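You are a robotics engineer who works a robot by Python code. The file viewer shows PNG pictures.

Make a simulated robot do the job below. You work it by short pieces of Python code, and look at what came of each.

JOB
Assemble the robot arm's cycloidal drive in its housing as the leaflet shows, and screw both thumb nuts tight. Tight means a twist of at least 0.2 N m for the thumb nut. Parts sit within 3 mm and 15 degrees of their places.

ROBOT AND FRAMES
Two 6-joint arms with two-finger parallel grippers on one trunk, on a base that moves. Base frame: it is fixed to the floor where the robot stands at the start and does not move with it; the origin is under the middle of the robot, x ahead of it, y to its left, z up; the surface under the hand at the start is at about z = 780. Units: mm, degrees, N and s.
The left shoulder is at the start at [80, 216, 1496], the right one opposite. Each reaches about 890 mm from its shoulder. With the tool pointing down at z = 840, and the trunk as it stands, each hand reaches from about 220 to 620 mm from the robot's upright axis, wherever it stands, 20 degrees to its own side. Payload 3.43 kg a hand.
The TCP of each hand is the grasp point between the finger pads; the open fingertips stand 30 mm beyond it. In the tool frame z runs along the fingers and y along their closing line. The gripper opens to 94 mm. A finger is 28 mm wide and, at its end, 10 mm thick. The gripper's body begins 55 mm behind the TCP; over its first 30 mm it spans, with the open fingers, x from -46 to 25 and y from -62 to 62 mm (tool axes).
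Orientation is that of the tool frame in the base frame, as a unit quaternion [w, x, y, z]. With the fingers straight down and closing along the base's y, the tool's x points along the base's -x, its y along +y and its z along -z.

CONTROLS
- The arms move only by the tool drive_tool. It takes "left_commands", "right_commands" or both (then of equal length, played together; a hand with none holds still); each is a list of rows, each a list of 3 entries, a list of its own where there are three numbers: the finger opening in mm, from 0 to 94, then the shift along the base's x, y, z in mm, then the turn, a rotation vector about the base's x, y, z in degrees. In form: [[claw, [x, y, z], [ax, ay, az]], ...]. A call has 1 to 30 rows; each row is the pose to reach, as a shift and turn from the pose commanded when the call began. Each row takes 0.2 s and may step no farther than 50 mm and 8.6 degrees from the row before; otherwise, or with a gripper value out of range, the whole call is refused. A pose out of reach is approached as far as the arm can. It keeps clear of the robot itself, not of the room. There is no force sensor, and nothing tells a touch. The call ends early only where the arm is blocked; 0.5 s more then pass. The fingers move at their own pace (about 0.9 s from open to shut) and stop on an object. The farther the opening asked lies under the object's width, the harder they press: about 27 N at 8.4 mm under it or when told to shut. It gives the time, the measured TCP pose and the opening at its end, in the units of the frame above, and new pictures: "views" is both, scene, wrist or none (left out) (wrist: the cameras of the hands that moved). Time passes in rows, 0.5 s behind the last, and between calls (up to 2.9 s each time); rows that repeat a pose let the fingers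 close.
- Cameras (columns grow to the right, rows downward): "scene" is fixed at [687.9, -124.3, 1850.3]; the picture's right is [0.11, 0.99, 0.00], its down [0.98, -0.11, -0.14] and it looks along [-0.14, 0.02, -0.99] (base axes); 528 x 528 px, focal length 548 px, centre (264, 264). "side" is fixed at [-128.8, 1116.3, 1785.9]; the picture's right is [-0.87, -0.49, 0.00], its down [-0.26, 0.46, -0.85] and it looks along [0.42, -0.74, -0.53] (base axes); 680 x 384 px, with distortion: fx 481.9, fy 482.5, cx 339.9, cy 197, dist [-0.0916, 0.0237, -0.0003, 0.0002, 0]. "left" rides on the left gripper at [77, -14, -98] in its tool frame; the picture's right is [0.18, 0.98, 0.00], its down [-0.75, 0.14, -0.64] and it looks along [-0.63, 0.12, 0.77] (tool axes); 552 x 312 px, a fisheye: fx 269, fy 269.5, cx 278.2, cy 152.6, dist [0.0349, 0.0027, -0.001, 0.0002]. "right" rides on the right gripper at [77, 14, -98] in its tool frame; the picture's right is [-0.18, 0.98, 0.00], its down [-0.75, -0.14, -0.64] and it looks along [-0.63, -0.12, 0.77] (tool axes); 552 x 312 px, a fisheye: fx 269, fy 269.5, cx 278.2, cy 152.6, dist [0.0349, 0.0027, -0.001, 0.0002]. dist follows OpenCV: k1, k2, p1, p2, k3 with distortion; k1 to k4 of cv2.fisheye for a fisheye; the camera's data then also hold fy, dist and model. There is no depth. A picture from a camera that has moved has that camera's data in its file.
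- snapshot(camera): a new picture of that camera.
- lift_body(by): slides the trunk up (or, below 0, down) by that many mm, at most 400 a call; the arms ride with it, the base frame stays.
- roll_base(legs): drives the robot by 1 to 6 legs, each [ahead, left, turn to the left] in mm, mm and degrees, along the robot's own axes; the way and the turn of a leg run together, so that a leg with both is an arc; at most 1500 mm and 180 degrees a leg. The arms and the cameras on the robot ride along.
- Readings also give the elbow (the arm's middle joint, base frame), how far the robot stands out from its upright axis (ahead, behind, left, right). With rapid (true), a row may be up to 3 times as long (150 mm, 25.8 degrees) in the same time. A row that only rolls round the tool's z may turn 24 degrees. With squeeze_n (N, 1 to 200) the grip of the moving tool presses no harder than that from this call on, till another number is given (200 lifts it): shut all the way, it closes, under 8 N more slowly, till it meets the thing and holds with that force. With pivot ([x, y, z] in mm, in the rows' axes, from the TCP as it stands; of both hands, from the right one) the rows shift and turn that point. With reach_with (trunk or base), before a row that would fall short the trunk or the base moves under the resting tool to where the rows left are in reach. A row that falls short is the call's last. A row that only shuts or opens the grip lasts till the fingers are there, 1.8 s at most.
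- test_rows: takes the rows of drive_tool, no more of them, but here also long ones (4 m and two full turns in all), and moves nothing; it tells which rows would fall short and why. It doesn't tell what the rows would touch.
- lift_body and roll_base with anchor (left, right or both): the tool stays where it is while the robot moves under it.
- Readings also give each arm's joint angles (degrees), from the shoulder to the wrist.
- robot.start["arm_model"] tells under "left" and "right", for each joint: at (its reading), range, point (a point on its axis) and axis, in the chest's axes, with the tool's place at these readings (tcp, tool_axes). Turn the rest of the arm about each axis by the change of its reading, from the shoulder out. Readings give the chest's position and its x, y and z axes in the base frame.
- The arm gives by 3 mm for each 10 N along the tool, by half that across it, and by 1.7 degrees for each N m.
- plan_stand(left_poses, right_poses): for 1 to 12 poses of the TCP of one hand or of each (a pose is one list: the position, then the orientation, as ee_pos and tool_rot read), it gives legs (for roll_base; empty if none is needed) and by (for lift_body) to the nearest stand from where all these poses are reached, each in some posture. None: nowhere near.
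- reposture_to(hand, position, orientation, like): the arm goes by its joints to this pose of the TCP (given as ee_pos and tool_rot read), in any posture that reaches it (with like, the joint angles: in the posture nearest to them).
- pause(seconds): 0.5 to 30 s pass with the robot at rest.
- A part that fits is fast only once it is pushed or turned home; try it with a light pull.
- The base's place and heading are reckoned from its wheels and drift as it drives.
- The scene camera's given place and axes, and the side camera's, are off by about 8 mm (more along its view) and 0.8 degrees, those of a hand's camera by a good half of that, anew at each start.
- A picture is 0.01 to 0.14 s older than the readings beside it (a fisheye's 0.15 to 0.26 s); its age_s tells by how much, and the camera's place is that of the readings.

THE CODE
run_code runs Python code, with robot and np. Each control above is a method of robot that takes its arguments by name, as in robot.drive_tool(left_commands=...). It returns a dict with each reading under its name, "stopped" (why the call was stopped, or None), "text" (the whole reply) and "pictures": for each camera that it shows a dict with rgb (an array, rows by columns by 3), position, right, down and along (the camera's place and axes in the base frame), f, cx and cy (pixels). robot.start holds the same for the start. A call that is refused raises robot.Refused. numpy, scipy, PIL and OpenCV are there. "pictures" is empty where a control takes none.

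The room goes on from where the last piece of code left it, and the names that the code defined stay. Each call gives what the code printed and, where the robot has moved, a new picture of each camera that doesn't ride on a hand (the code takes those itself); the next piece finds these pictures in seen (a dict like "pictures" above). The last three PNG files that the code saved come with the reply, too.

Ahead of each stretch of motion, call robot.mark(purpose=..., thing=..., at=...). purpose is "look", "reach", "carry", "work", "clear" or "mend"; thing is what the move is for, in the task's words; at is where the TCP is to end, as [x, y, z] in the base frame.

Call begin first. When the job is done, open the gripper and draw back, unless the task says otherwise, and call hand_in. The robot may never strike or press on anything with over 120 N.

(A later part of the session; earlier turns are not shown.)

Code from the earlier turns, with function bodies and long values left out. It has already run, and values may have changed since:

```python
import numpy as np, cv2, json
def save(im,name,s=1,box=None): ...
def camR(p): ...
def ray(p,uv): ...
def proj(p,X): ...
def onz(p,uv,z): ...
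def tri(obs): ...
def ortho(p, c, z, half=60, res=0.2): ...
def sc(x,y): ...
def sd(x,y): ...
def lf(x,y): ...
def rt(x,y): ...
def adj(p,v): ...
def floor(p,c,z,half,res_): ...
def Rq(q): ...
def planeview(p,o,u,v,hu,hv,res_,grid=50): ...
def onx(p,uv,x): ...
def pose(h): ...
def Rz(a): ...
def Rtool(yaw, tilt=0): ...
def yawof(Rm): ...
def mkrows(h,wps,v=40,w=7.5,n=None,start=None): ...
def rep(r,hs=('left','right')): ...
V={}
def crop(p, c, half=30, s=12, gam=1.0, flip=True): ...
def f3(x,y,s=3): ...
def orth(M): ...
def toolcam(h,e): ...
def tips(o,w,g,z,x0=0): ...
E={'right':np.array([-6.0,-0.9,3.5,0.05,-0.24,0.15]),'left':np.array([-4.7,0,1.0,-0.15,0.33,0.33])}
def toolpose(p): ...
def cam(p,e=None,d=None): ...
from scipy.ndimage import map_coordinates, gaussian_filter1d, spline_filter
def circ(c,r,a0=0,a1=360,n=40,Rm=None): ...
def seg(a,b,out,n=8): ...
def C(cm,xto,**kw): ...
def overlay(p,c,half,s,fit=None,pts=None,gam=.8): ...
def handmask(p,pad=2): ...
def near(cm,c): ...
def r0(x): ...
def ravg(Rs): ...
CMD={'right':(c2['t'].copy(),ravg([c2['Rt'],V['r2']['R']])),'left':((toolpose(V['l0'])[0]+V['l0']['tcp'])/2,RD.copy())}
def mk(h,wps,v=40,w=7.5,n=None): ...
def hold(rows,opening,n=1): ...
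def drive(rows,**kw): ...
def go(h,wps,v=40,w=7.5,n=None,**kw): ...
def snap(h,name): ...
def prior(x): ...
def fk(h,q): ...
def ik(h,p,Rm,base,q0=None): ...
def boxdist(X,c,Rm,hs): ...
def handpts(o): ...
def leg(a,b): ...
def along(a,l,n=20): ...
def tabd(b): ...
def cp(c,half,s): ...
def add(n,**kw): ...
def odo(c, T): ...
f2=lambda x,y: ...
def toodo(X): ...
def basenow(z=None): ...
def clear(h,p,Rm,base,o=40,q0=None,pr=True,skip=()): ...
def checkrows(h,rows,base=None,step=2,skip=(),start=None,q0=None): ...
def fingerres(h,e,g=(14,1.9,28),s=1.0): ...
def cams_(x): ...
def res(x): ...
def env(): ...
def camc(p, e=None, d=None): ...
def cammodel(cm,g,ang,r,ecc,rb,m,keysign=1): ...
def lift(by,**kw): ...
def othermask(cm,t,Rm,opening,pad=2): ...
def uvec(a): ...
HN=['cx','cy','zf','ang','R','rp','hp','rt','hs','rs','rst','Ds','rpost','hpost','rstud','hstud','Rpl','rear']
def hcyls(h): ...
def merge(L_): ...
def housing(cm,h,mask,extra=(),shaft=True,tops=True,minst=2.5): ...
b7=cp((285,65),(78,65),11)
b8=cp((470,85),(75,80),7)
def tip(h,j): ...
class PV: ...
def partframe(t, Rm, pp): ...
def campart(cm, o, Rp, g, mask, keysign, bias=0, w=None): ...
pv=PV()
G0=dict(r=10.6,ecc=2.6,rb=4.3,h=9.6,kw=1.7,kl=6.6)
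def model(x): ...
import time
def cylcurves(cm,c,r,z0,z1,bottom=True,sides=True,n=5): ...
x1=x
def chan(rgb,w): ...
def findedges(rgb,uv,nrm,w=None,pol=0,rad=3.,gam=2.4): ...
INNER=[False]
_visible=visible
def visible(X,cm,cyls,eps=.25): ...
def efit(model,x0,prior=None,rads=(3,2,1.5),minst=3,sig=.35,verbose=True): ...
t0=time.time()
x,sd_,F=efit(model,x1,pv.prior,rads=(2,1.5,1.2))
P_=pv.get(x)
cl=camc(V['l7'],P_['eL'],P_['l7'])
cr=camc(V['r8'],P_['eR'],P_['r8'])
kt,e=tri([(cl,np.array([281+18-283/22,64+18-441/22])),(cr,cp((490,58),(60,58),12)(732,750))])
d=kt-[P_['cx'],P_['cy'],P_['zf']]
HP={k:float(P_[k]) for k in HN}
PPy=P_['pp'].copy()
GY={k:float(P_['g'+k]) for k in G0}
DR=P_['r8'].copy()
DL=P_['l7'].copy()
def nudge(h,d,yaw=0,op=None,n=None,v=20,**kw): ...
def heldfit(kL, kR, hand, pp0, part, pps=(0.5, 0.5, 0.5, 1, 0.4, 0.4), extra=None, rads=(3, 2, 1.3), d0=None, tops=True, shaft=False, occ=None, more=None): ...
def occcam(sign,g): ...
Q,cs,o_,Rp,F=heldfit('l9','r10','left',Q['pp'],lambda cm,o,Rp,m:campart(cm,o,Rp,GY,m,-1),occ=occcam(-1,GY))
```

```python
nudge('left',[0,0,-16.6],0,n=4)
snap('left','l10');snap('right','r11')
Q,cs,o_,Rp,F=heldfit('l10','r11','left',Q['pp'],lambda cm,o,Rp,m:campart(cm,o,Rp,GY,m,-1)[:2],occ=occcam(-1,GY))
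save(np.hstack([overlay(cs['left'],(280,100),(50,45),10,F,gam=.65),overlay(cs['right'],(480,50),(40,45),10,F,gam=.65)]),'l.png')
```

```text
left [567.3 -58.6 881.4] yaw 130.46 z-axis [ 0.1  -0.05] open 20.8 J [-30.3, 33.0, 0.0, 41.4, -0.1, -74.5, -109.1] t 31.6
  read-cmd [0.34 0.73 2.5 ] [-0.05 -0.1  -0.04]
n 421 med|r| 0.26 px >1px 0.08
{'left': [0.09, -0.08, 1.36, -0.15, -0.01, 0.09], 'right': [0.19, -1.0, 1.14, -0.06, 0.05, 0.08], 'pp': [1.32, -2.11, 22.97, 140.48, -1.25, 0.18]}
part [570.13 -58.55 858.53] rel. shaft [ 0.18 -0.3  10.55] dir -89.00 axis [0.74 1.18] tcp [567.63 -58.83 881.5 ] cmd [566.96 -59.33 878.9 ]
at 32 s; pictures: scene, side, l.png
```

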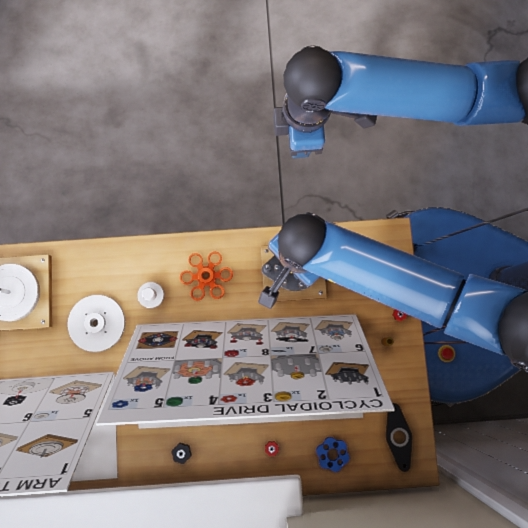

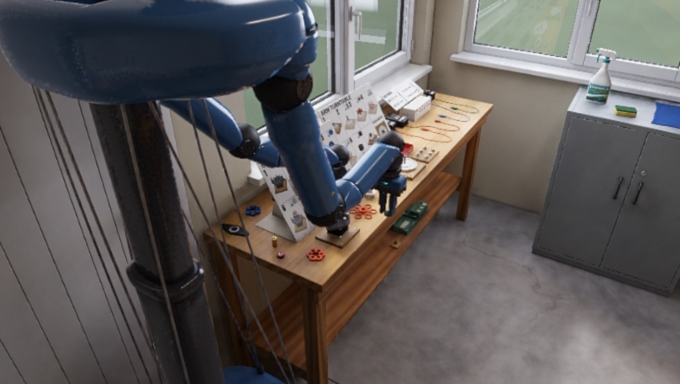

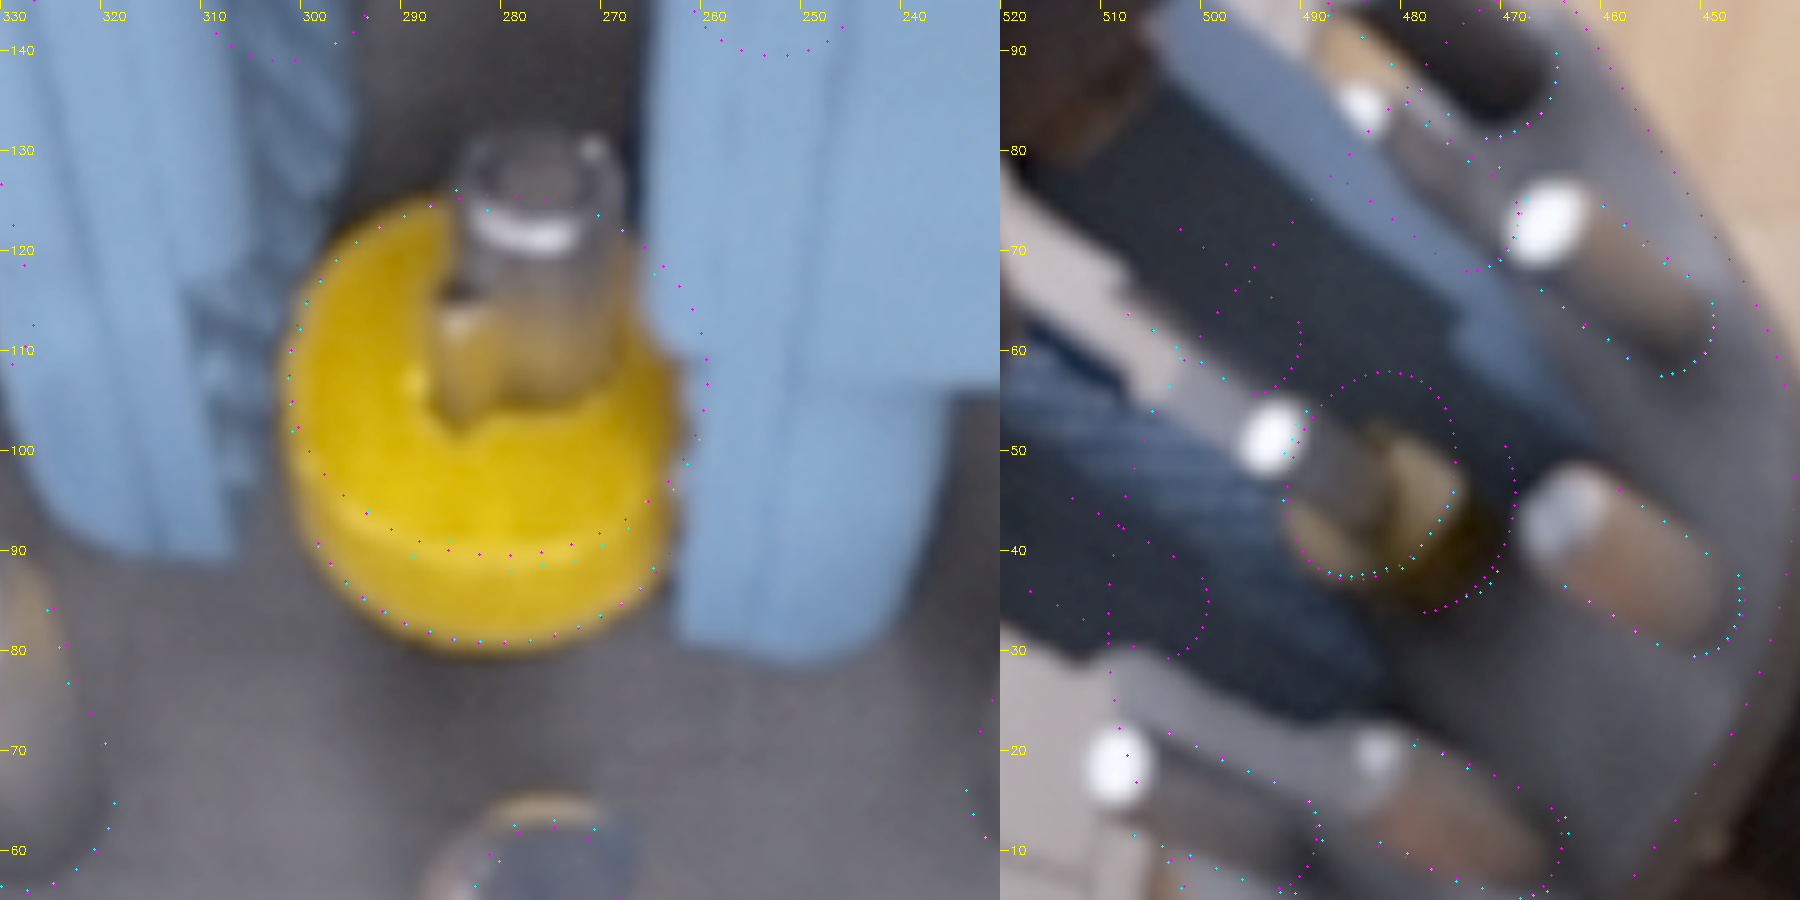

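```python
def profile(R,e,ro,n=120):
    t=(np.arange(n)+.5)/n*2*np.pi
    P=np.stack([R*np.cos(t)-e*np.cos(7*t),R*np.sin(t)-e*np.sin(7*t),0*t],1);T=np.stack([-R*np.sin(t)+7*e*np.sin(7*t),R*np.cos(t)-7*e*np.cos(7*t),0*t],1);T/=np.linalg.norm(T,axis=1,keepdims=True)
    O=np.stack([T[:,1],-T[:,0],0*t],1);return P-ro*O,T,O      # part x = a valley
def discpart(cm,o,Rp,g,mask,holeang,occ=(),w=None,n=108,bottom=True):
    P,T,O=profile(g['R'],g['e'],g['ro'],n);P=P@Rp.T+o;T=T@Rp.T;O=O@Rp.T;out=[]
    facing=np.sum(O*(cm['position']-P),1)/np.linalg.norm((cm['position']-P)[:,:2],axis=1)
    out.append(C(cm,(P,T,O),mask=mask,ok=visible(P,cm,occ)))
    if bottom: Pb=P-Rp[:,2]*g['h'];out.append(C(cm,(Pb,T,O),mask=mask,ok=(facing>.6)&visible(Pb,cm,occ),wt=.5))
    L_=[circ(o,g['rc'],n=30,Rm=Rp)]+[circ(o+Rp@uvec(holeang+60*j)*g['Rh'],g['rh'],n=14,Rm=Rp) for j in range(6)]
    xt=merge(L_);out.append(C(cm,xt,mask=mask,ok=visible(xt[0],cm,occ)));return out
GD=dict(R=34.3,e=2.5,ro=5.4,h=9.5,rc=11.1,Rh=18.5,rh=5.5)
c7=camc(V['l7'],None,DL);a7=cp((188,113),(35,35),16)
hc=[onz(c7,a7(*u),793) for u in[(468,310),(712,372),(815,580),(665,742),(405,678),(315,458)]];cc=np.mean(hc,0);print(cc,[(round(float(np.hypot(*(h-cc)[:2])),1),round(float(np.degrees(np.arctan2((h-cc)[1],(h-cc)[0]))),1)) for h in hc])
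a0=np.degrees(np.angle(np.mean([np.exp(6j*np.arctan2((h-cc)[1],(h-cc)[0])) for h in hc])))/6-30
DV={'l7':DL,'l8':np.array([0.39,0.45,1.26,0.03,-0.01,0.06]),'l9':np.array([0.81,0.59,1.48,-0.11,-0.04,-0.1]),'l10':Q['left']}
pv=PV();pv.add('c',cc,[5,5,1.5]);pv.add('a',a0,5)
for k,v in GD.items(): pv.add(k,v,{'R':.01,'e':.2}.get(k,1))
def model(x):
    Q=pv.get(x);return sum([discpart(camc(V[k],None,DV[k]),Q['c'],Rz(Q['a']),Q,V[k]['mask'],30,hcyls(HP)) for k in('l7','l8','l10')],[])
x,sd_,F=efit(model,pv.x,pv.prior);QO=pv.get(x);print({k:np.round(v,2).tolist() for k,v in QO.items()},sd_)
save(np.hstack([overlay(camc(V[k],None,DV[k]),proj(camc(V[k]),QO['c']),38,11,F) for k in('l7','l10')]),'a.png')
# finger clearance to the ring pins when letting go of the cam
for op in(25,27):
    fp=handpts(op)['fing'];fp=np.array([[a,s*(op/2+10),30] for a in np.linspace(-14,14,15) for s in(1,-1)])@cs['left']['Rt'].T+cs['left']['t']
    print(op,min(np.hypot(fp[:,0]-c[0],fp[:,1]-c[1]).min()-c[2] for c in hcyls(HP)[:7]))
```

```text
[570.17  76.69 793.  ] [(18.7, 152.6), (18.7, 92.0), (18.9, 33.1), (18.7, -27.6), (18.9, -88.1), (18.7, -147.3)]
n 740 med|r| 0.20 px >1px 0.02
{'c': [569.42, 79.22, 789.14], 'a': -57.55, 'R': 34.3, 'e': 2.41, 'ro': 5.4, 'h': 9.13, 'rc': 11.53, 'Rh': 19.06, 'rh': 5.56} [0.07 0.21 0.24 0.1  0.01 0.04 0.04 0.17 0.05 0.05 0.03]
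25 4.5065224113689855
27 3.507064877220749
at 32 s; pictures: a.png
```

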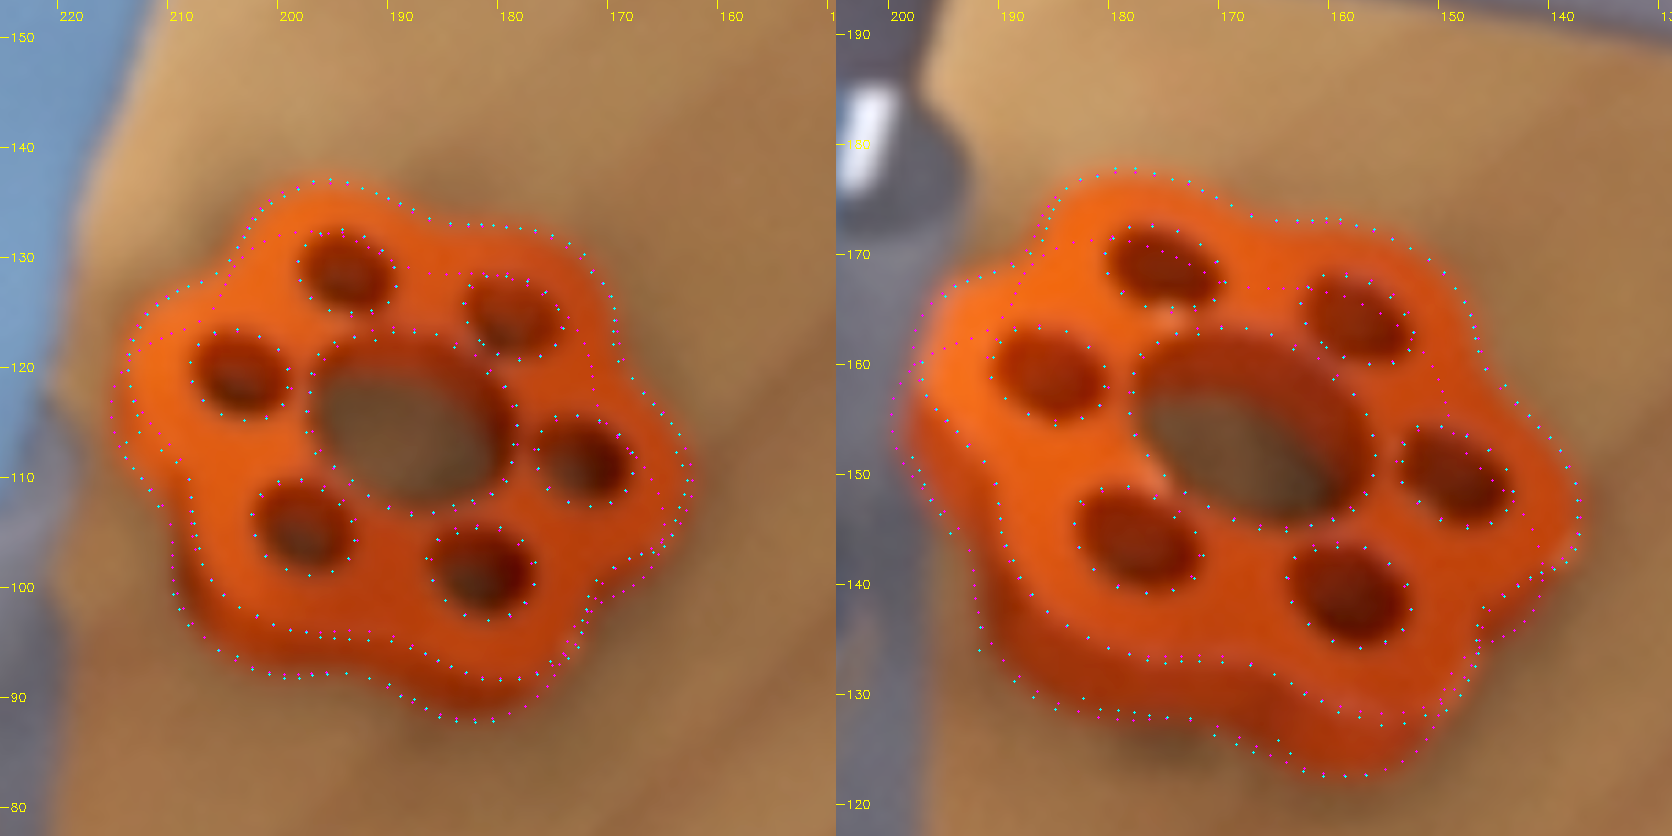

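```python
GO={k:float(QO[k]) for k in GD}
CMD['left']=(CMD['left'][0]+[.7,.5,1.0],CMD['left'][1])   # commanded pose in the housing's frame
robot.mark(purpose='clear',thing='yellow cam',at=[567.6,-58.8,930])
p0=CMD['left'][0];rows=[[27,[0,0,1.0],[0,0,0]]]*2
rows+=mkrows('left',[(p0+[0,0,30],None,27),(p0+[0,8,58],None,34),([569.4,45,935],Rtool(146),66),([569.4,79.2,895],Rtool(152.45),72),([569.4,79.2,845],Rtool(152.45),72)],v=34,start=CMD['left'])
for rw in rows[2:]:
    if rw[1][2]<28 and abs(rw[1][1])<5: rw[0]=27
print(np.round([[r[0]]+r[1] for r in rows],0).tolist());checkrows('left',rows[5:])
```

```text
[[27.0, 0.0, 0.0, 1.0], [27.0, 0.0, 0.0, 1.0], [27.0, 0.0, 0.0, 16.0], [31.0, 0.0, 4.0, 52.0], [41.0, 0.0, 22.0, 58.0], [52.0, 1.0, 58.0, 57.0], [63.0, 2.0, 95.0, 56.0], [69.0, 2.0, 123.0, 44.0], [72.0, 2.0, 138.0, 14.0], [72.0, 2.0, 138.0, -17.0], [72.0, 2.0, 138.0, -35.0]]
left 6 rows; min [((10.0, 'fing', 'housing'), 2, np.float64(0.0)), ((11.0, 'fing', 'housing'), 1, np.float64(0.0))] max err 0.0 end q [-40.  11.   0.  69.   0. -80. -78.]
at 32 s; pictures: none, as the robot has not moved
```

```python
drive({'left':[[27,[0,0,1.0],[0,0,0]],[27,[0,0,16],[0,0,0]],[27,[0,0,45],[0,0,0]]]})
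snap('left','l11')
robot.mark(purpose='reach',thing='orange disc',at=[569.4,79.2,815])
rows=mk('left',[(CMD['left'][0]+[0,14,14],None,38),([569.4,45,936],Rtool(146),66),([569.4,79.2,895],Rtool(152.45),72),([569.4,79.2,842],Rtool(152.45),72)],v=36)
drive({'left':rows});snap('left','l12');snap('right','r12')
save(V['l12']['rgb'][::-1,::-1].copy(),'l.png',3);save(np.hstack([crop(V['l11'],(280,65),(50,45),10,.7)[0],crop(V['r12'],(480,50),(40,45),10,.7)[0]]),'r.png')
```

```text
left [565.7 -59.4 924.1] yaw 130.46 z-axis [0.05 0.1 ] open 26.6 J [-30.4, 29.3, 0.0, 56.0, 0.0, -85.3, -109.0] t 32.7
  read-cmd [-1.96 -0.57 -0.8 ] [ 0.1  -0.05 -0.04]
left [567.7  78.  839.3] yaw 152.46 z-axis [-0.11  0.03] open 72.0 J [-39.9, 10.7, 0.0, 68.5, 0.1, -79.1, -77.6] t 35.1
  read-cmd [-1.7 -1.2 -2.7] [0.03 0.11 0.01]
at 35 s; pictures: scene, side, l.png, r.png
```

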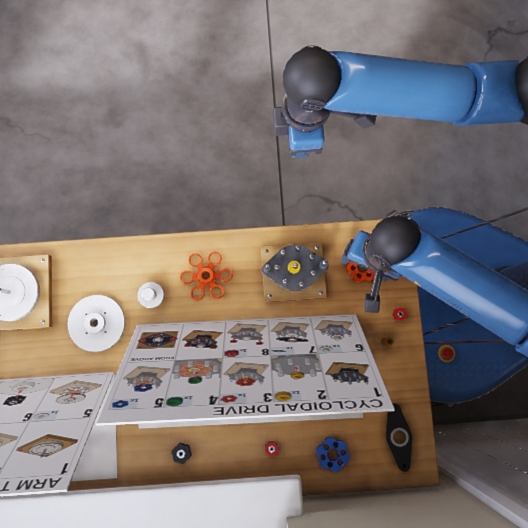

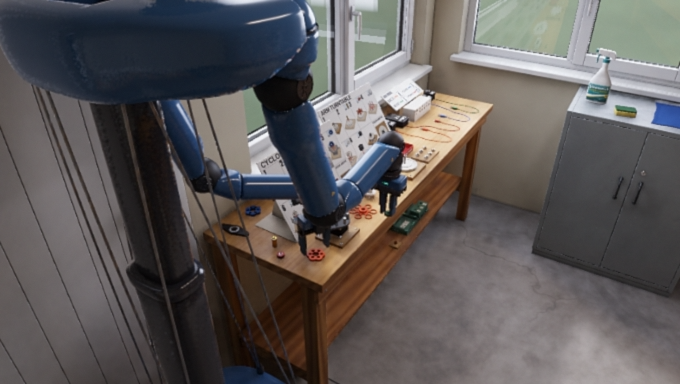

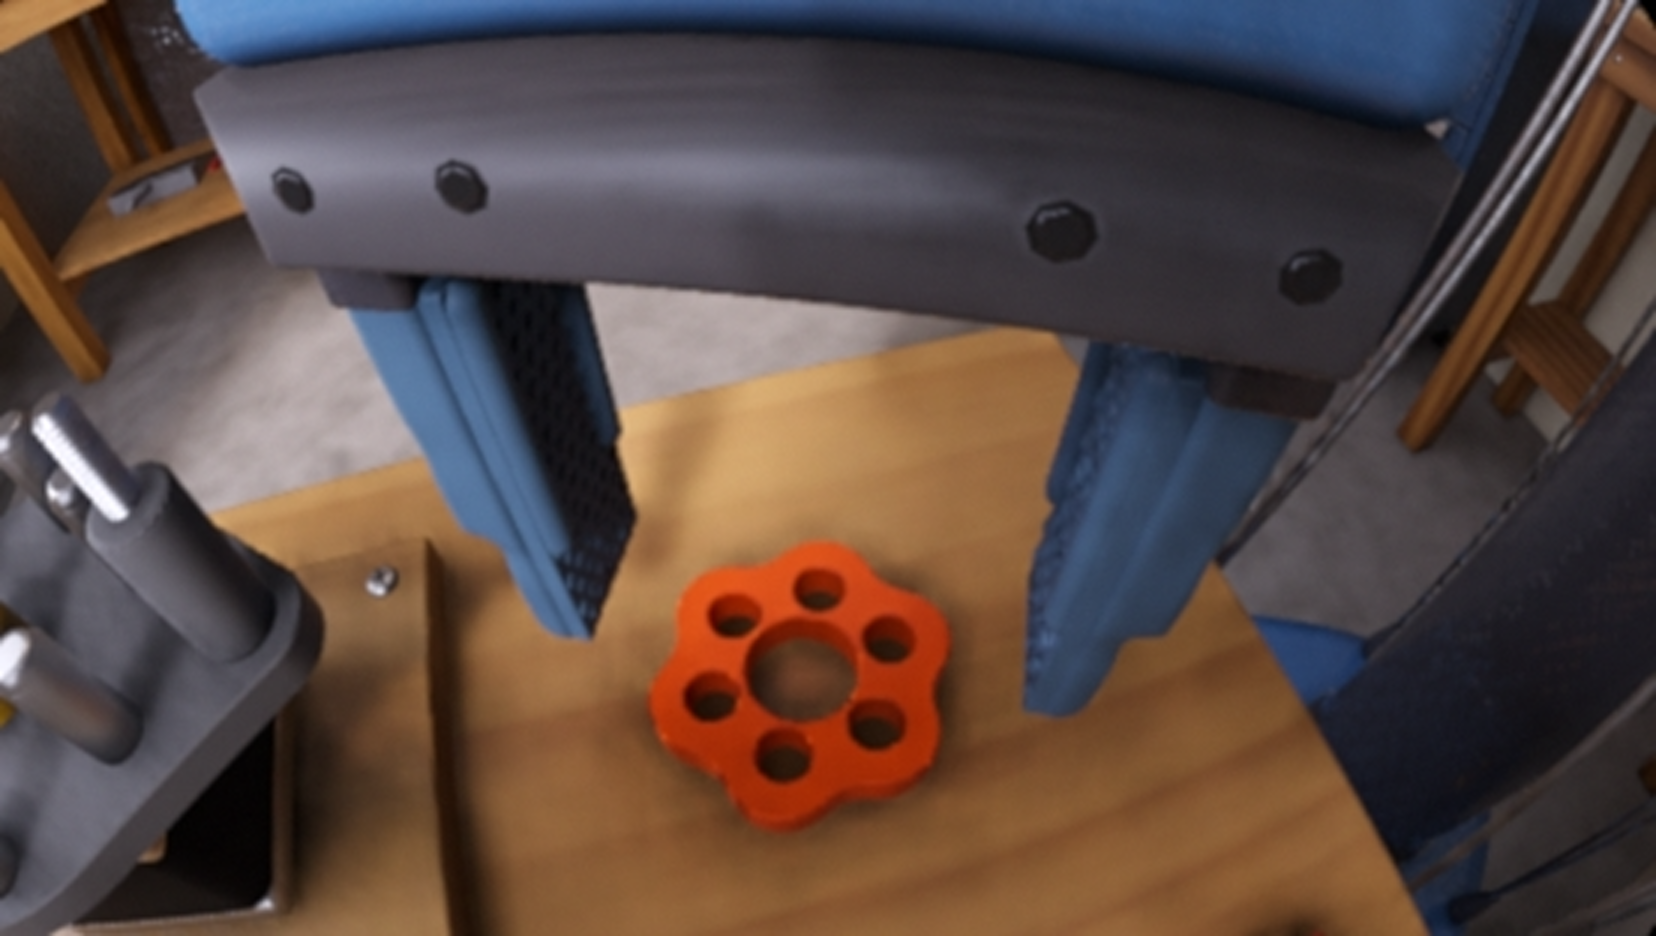

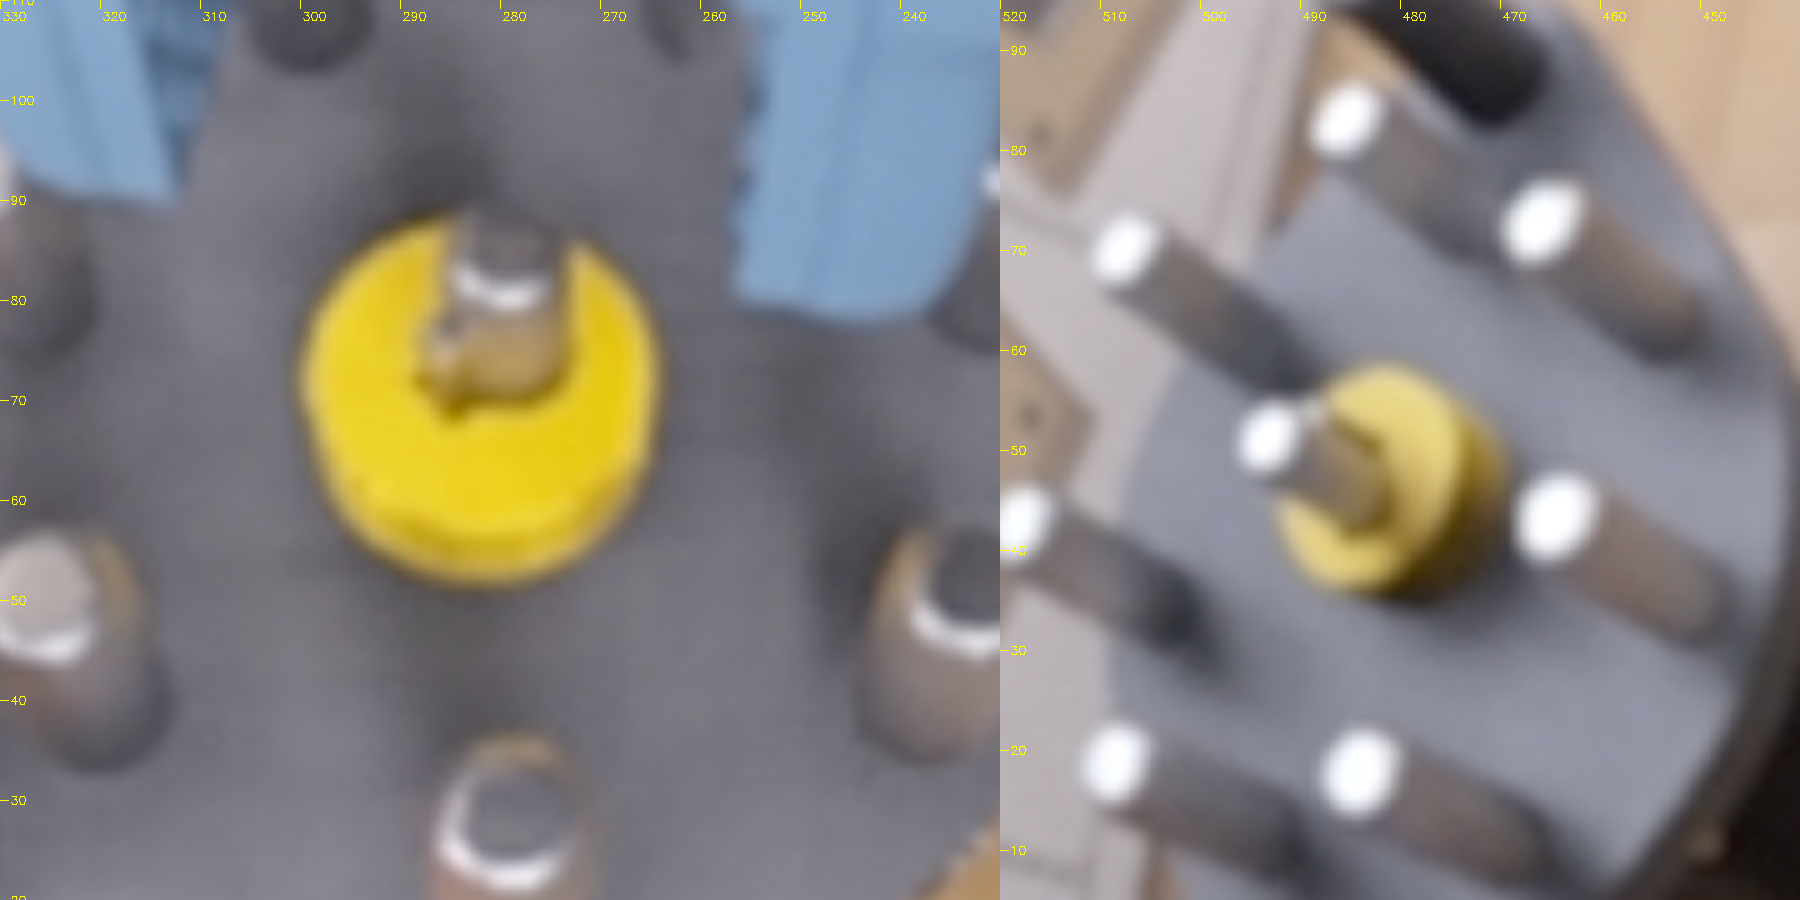

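```python
ks=['l7','l8','l10','l11','l12'];DV['l11']=DL*0;DV['l12']=DL*0
pv=PV();pv.add('c',QO['c'],[5,5,3]);pv.add('a',QO['a'],5);pv.add('e',E['left'],[.6,.6,.6,.15,.15,.15])
for k,v in GO.items(): pv.add('g'+k,v,{'R':.01,'e':.2}.get(k,1))
for k in HN: pv.add(k,HP[k],{'hstud':.01,'rs':.01}.get(k,.5))
for k in ks: pv.add(k,DV[k],[.7,.7,.7,.08,.08,.08],[.4,.4,.7,0,0,0] if k in('l7','l8','l10') else 0)
pv.add('r12',DR,[.8,.8,.8,.08,.08,.08])
cY=lambda h:(h['cx']+2.5*uvec(h['ang'])[0],h['cy']+2.5*uvec(h['ang'])[1],11.2,h['zf'],h['zf']+10.6)
def model(x):
    Q=pv.get(x);g={k:Q['g'+k] for k in GO};out=[]
    for k in ks:
        cm=camc(V[k],Q['e'],Q[k]);ex=[cY(Q)] if k in('l10','l11','l12') else [(cm['t'][0]+2,cm['t'][1]-3,12.5,cm['t'][2]-34,cm['t'][2]-22)]
        out+=discpart(cm,Q['c'],Rz(Q['a']),g,V[k]['mask'],30,hcyls(HP))+housing(cm,Q,V[k]['mask'],ex,shaft=k=='l7',tops=k!='l12')
    return out+housing(camc(V['r12'],None,Q['r12']),Q,V['r12']['mask'],[cY(Q)],tops=False)
x,sd_,F=efit(model,pv.x,pv.prior,rads=(5,3,2,1.3));Q=pv.get(x);print({k:np.round(v,2).tolist() for k,v in Q.items()})
cm=camc(V['l12'],Q['e'],Q['l12']);print('tcp',cm['t'],'disc in tool',(Q['c']-cm['t'])@cm['Rt'],'yaw',yawof(cm['Rt']))
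tc=toolcam('left',Q['e'])
for z in(27,28,29,30): print(z,[onz(tc,f3(*u),z)[:2] for u in[(591,639),(636,517),(1024,711),(1030,566)]])
save(overlay(cm,(400,90),(150,88),6,F),'a.png')
```

```text
n 2374 med|r| 0.21 px >1px 0.04
{'c': [569.95, 77.23, 790.64], 'a': -57.43, 'e': [-5.71, -0.54, 2.08, -0.14, 0.31, 0.36], 'gR': 34.3, 'ge': 2.44, 'gro': 5.68, 'gh': 9.04, 'grc': 11.53, 'gRh': 18.79, 'grh': 5.59, 'cx': 569.9, 'cy': -58.64, 'zf': 847.79, 'ang': -90.15, 'R': 34.35, 'rp': 5.03, 'hp': 23.63, 'rt': 3.11, 'hs': 25.2, 'rs': 4.0, 'rst': 3.45, 'Ds': 51.44, 'rpost': 7.04, 'hpost': 27.7, 'rstud': 3.05, 'hstud': 45.2, 'Rpl': 43.28, 'rear': 11.09, 'l7': [-0.14, 0.51, -0.13, -0.04, -0.01, -0.03], 'l8': [0.11, -0.02, 1.33, 0.07, -0.06, 0.01], 'l10': [-0.11, -0.64, 1.34, 0.03, 0.02, 0.1], 'l11': [0.41, 1.32, 0.47, -0.11, 0.0, -0.04], 'l12': [0.31, 0.97, -0.83, -0.03, -0.01, -0.03], 'r12': [0.74, -0.94, 0.67, -0.0, 0.04, -0.03]}
tcp [569.49  80.08 840.04] disc in tool [ 1.73  2.3  49.4 ] yaw 152.42370749895895
27 [array([14.27, 36.91]), array([-12.92,  37.18]), array([ 14.43, -38.2 ]), array([-14.82, -38.16])]
28 [array([13.8 , 37.33]), array([-13.61,  37.6 ]), array([ 13.97, -38.39]), array([-15.53, -38.35])]
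29 [array([13.34, 37.75]), array([-14.29,  38.02]), array([ 13.51, -38.58]), array([-16.23, -38.54])]
30 [array([12.88, 38.16]), array([-14.98,  38.44]), array([ 13.04, -38.78]), array([-16.93, -38.74])]
at 35 s; pictures: a.png
```

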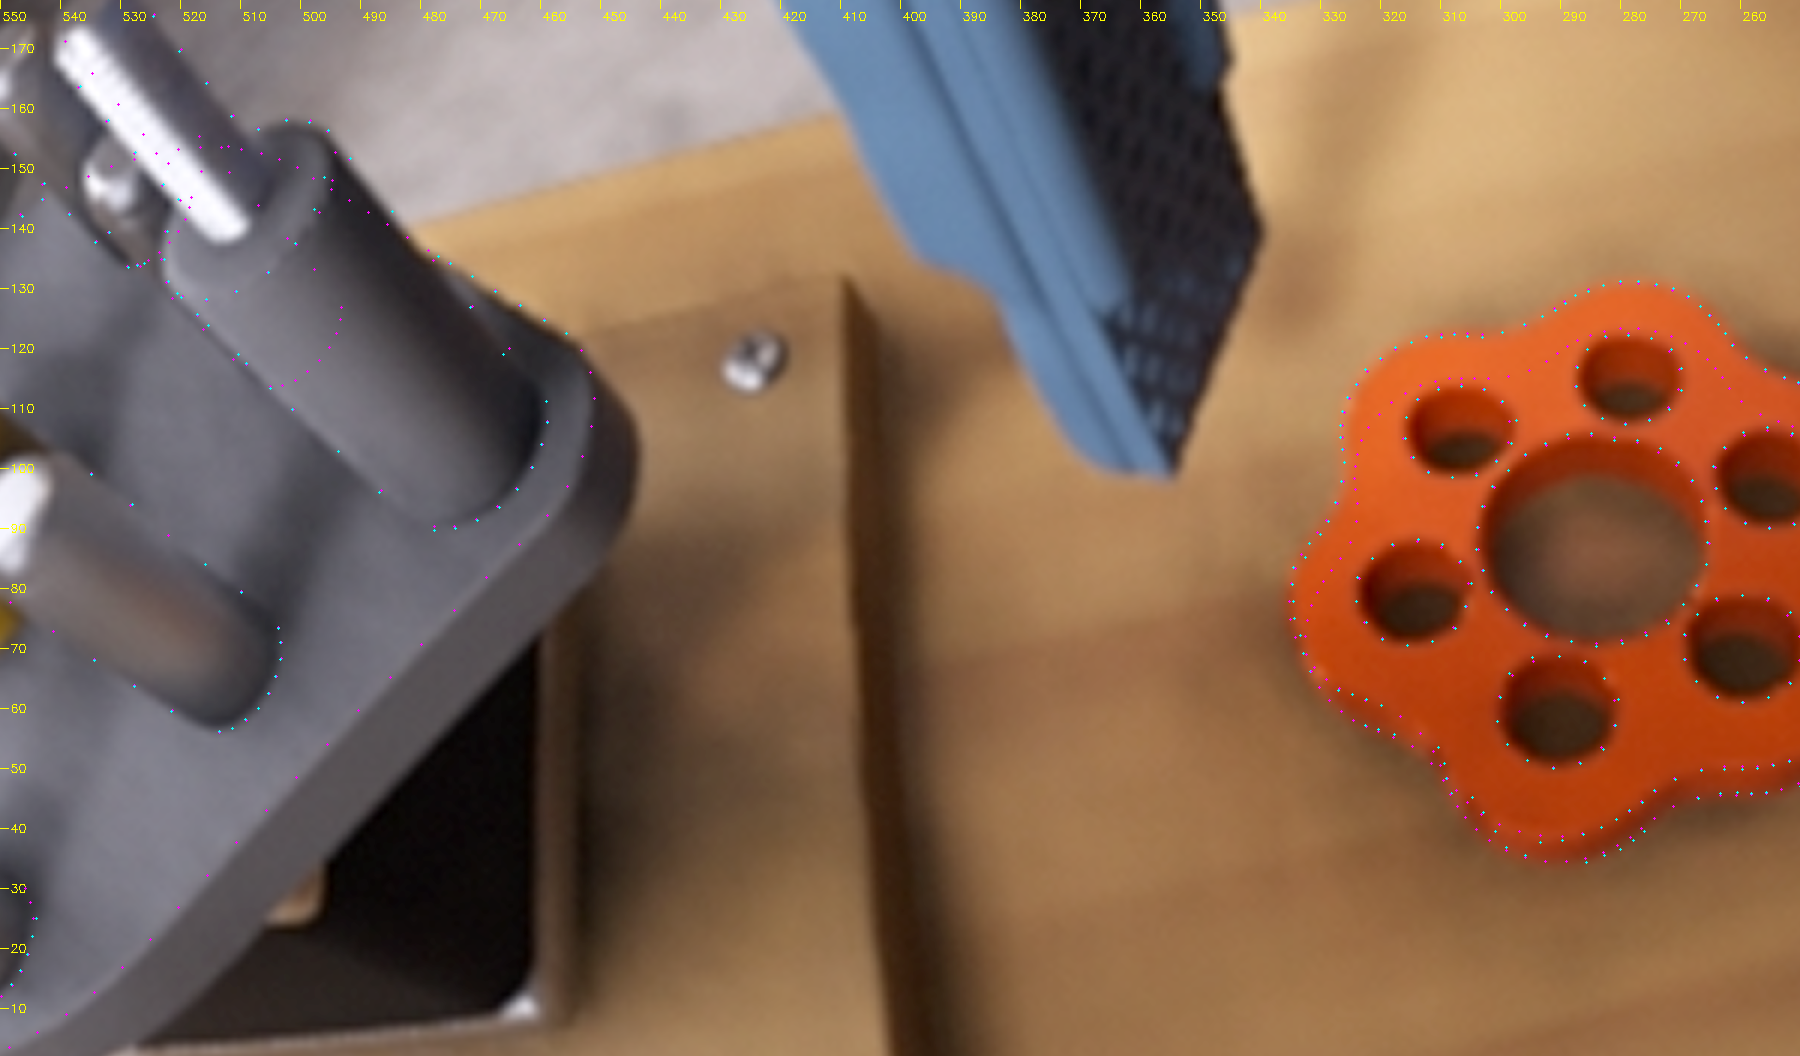

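```python
E['left']=Q['e'].copy();HP={k:float(Q[k]) for k in HN};GO={k:float(Q['g'+k]) for k in GO};DR=Q['r12'].copy();DV.update({k:Q[k] for k in ks});OD=(Q['c'].copy(),Q['a'])
CMD['left']=(cm['t'].copy(),CMD['left'][1])
d=cm['Rt']@[1.73,2.7,0]+[0,0,-25.1]
rows=hold(mk('left',[(CMD['left'][0]+d,Rz(.15)@CMD['left'][1],66)],n=3),0)
drive({'left':rows});p=snap('left','l13')
def toolfit(k,pp0,part,pps=(2,2,2,3,.7,.7),rads=(4,2.5,1.3)):
    cm=camc(V[k]);m=handmask(V[k],0);pv=PV();pv.add('pp',pp0,pps)
    x,sd_,F=efit(lambda x:part(cm,*partframe(cm['t'],cm['Rt'],x),m),pv.x,pv.prior,rads=rads);print('in tool',x,'sd',sd_);return x,cm,F
PPo,cm,F=toolfit('l13',[0,-.4,24.3,90,0,0],lambda cm,o,Rp,m:discpart(cm,o,Rp,GO,m,30))
save(overlay(cm,(280,105),(100,70),8,F),'a.png')
```

```text
left [568.2  75.1 815.1] yaw 152.46 z-axis [-0.11  0.03] open 55.7 J [-39.5, 13.1, 0.0, 60.5, 0.1, -73.6, -77.9] t 37.1
  read-cmd [-1.57 -1.78  0.16] [ 0.03  0.11 -0.14]
n 236 med|r| 0.25 px >1px 0.04
in tool [ 0.28 -0.24 24.37 89.85  0.27 -1.01] sd [0.07 0.03 0.13 0.1  0.17 0.16]
at 37 s; pictures: scene, side, a.png
```

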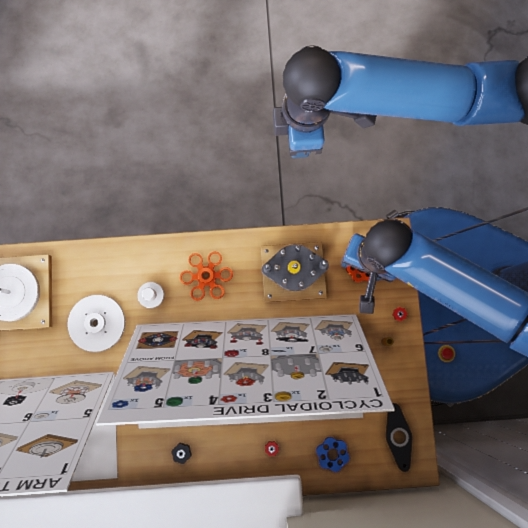

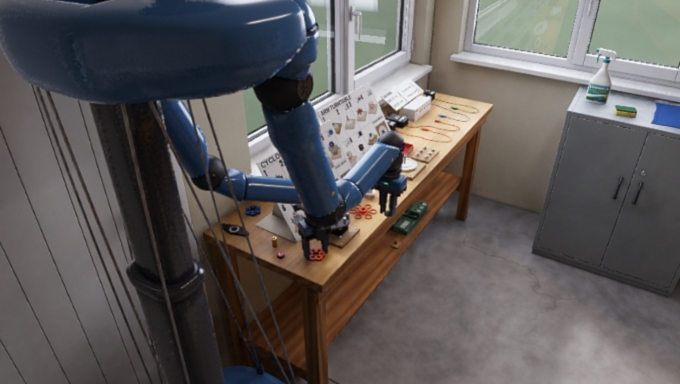

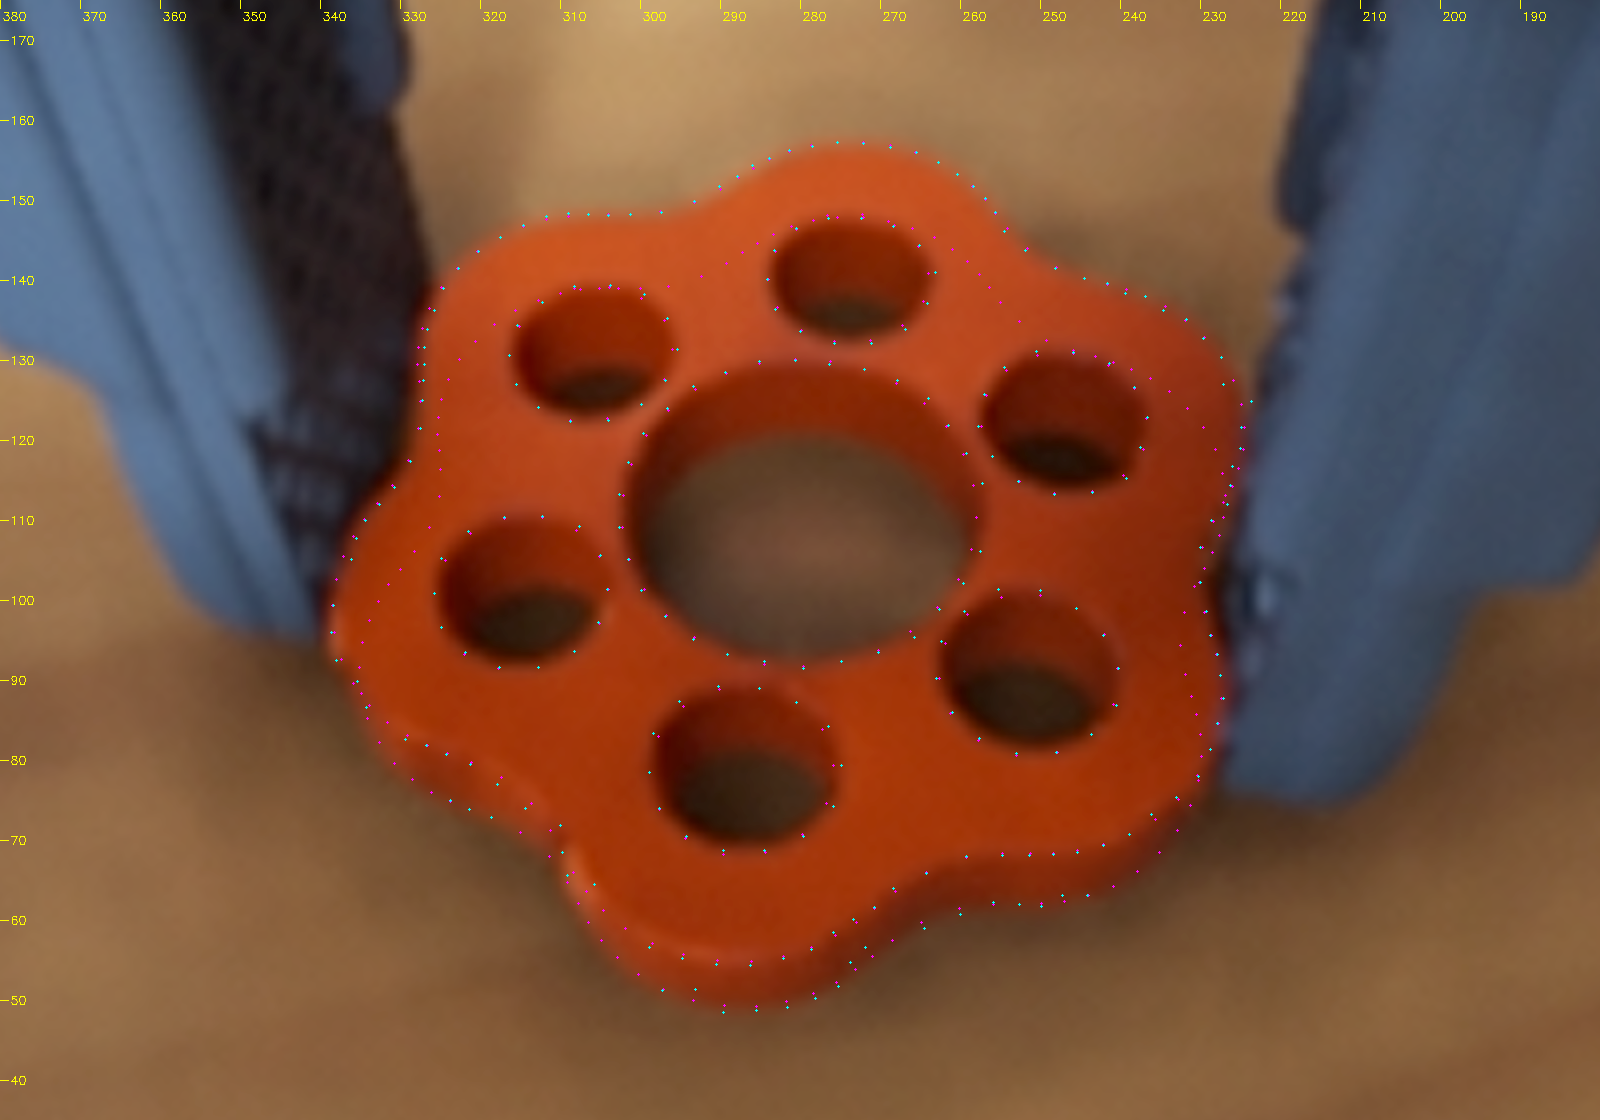

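```python
HC=np.array([HP['cx'],HP['cy'],HP['zf']]);KA=HP['ang']
robot.mark(purpose='carry',thing='orange disc',at=[570,-61,900])
Rm=Rtool(KA+300-PPo[3]);tgt=HC*[1,1,0]+2.5*uvec(KA)-Rm@[PPo[0],PPo[1],0]+[0,0,910]
p0=CMD['left'][0]
rows=mk('left',[(p0+[0,0,60],Rtool(149),0),([570,55,935],Rtool(142),0),([570,-15,946],Rtool(129),0),(tgt+[0,4,26],Rtool(121),0),(tgt,Rm,0)],v=30)
print(np.round([p0+r[1] for r in rows]).tolist())
drive({'left':rows});snap('left','l14');snap('right','r13')
def occdisc(o,Rp): return [(o[0],o[1],31.5,o[2]-9.5,o[2]+.5)]
Q,cs,o_,Rp,F=heldfit('l14','r13','left',PPo,lambda cm,o,Rp,m:discpart(cm,o,Rp,GO,m,30,hcyls(HP)[8:]),occ=occdisc,extra=[cY(HP)],d0={'left':np.zeros(6)},rads=(4,2.5,1.3))
print('target',HC+2.5*uvec(KA),KA+300-360)
save(overlay(cs['left'],(285,90),(105,80),8,F,gam=.65),'l.png');save(overlay(cs['right'],(490,58),(60,58),10,F,gam=.65),'r.png')
```

```text
[[570.0, 77.0, 830.0], [570.0, 77.0, 859.0], [570.0, 76.0, 889.0], [570.0, 65.0, 922.0], [570.0, 50.0, 937.0], [570.0, 22.0, 943.0], [570.0, -11.0, 946.0], [570.0, -44.0, 942.0], [570.0, -60.0, 927.0], [570.0, -61.0, 910.0]]
left [567.5 -62.5 912. ] yaw 120.25 z-axis [0.06 0.1 ] open 55.7 J [-30.0, 30.5, 0.0, 51.6, 0.0, -82.2, -119.7] t 39.6
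  read-cmd [-2.05 -1.48  2.  ] [ 0.1  -0.06  0.25]
n 637 med|r| 0.21 px >1px 0.06
{'left': [0.16, -1.15, 1.41, -0.0, 0.09, 0.12], 'right': [0.66, -1.47, 0.02, -0.1, 0.03, 0.06], 'pp': [0.65, -0.47, 23.92, 89.96, -0.03, -0.64]}
part [569.9  -62.93 888.51] rel. shaft [-0.   -4.3  40.73] dir -149.77 axis [ 0.38 -0.59] tcp [569.18 -62.63 912.43] cmd [569.55 -61.02 910.  ]
target [569.89 -61.14 847.79] -150.14868118926483
at 40 s; pictures: scene, side, l.png, r.png
```

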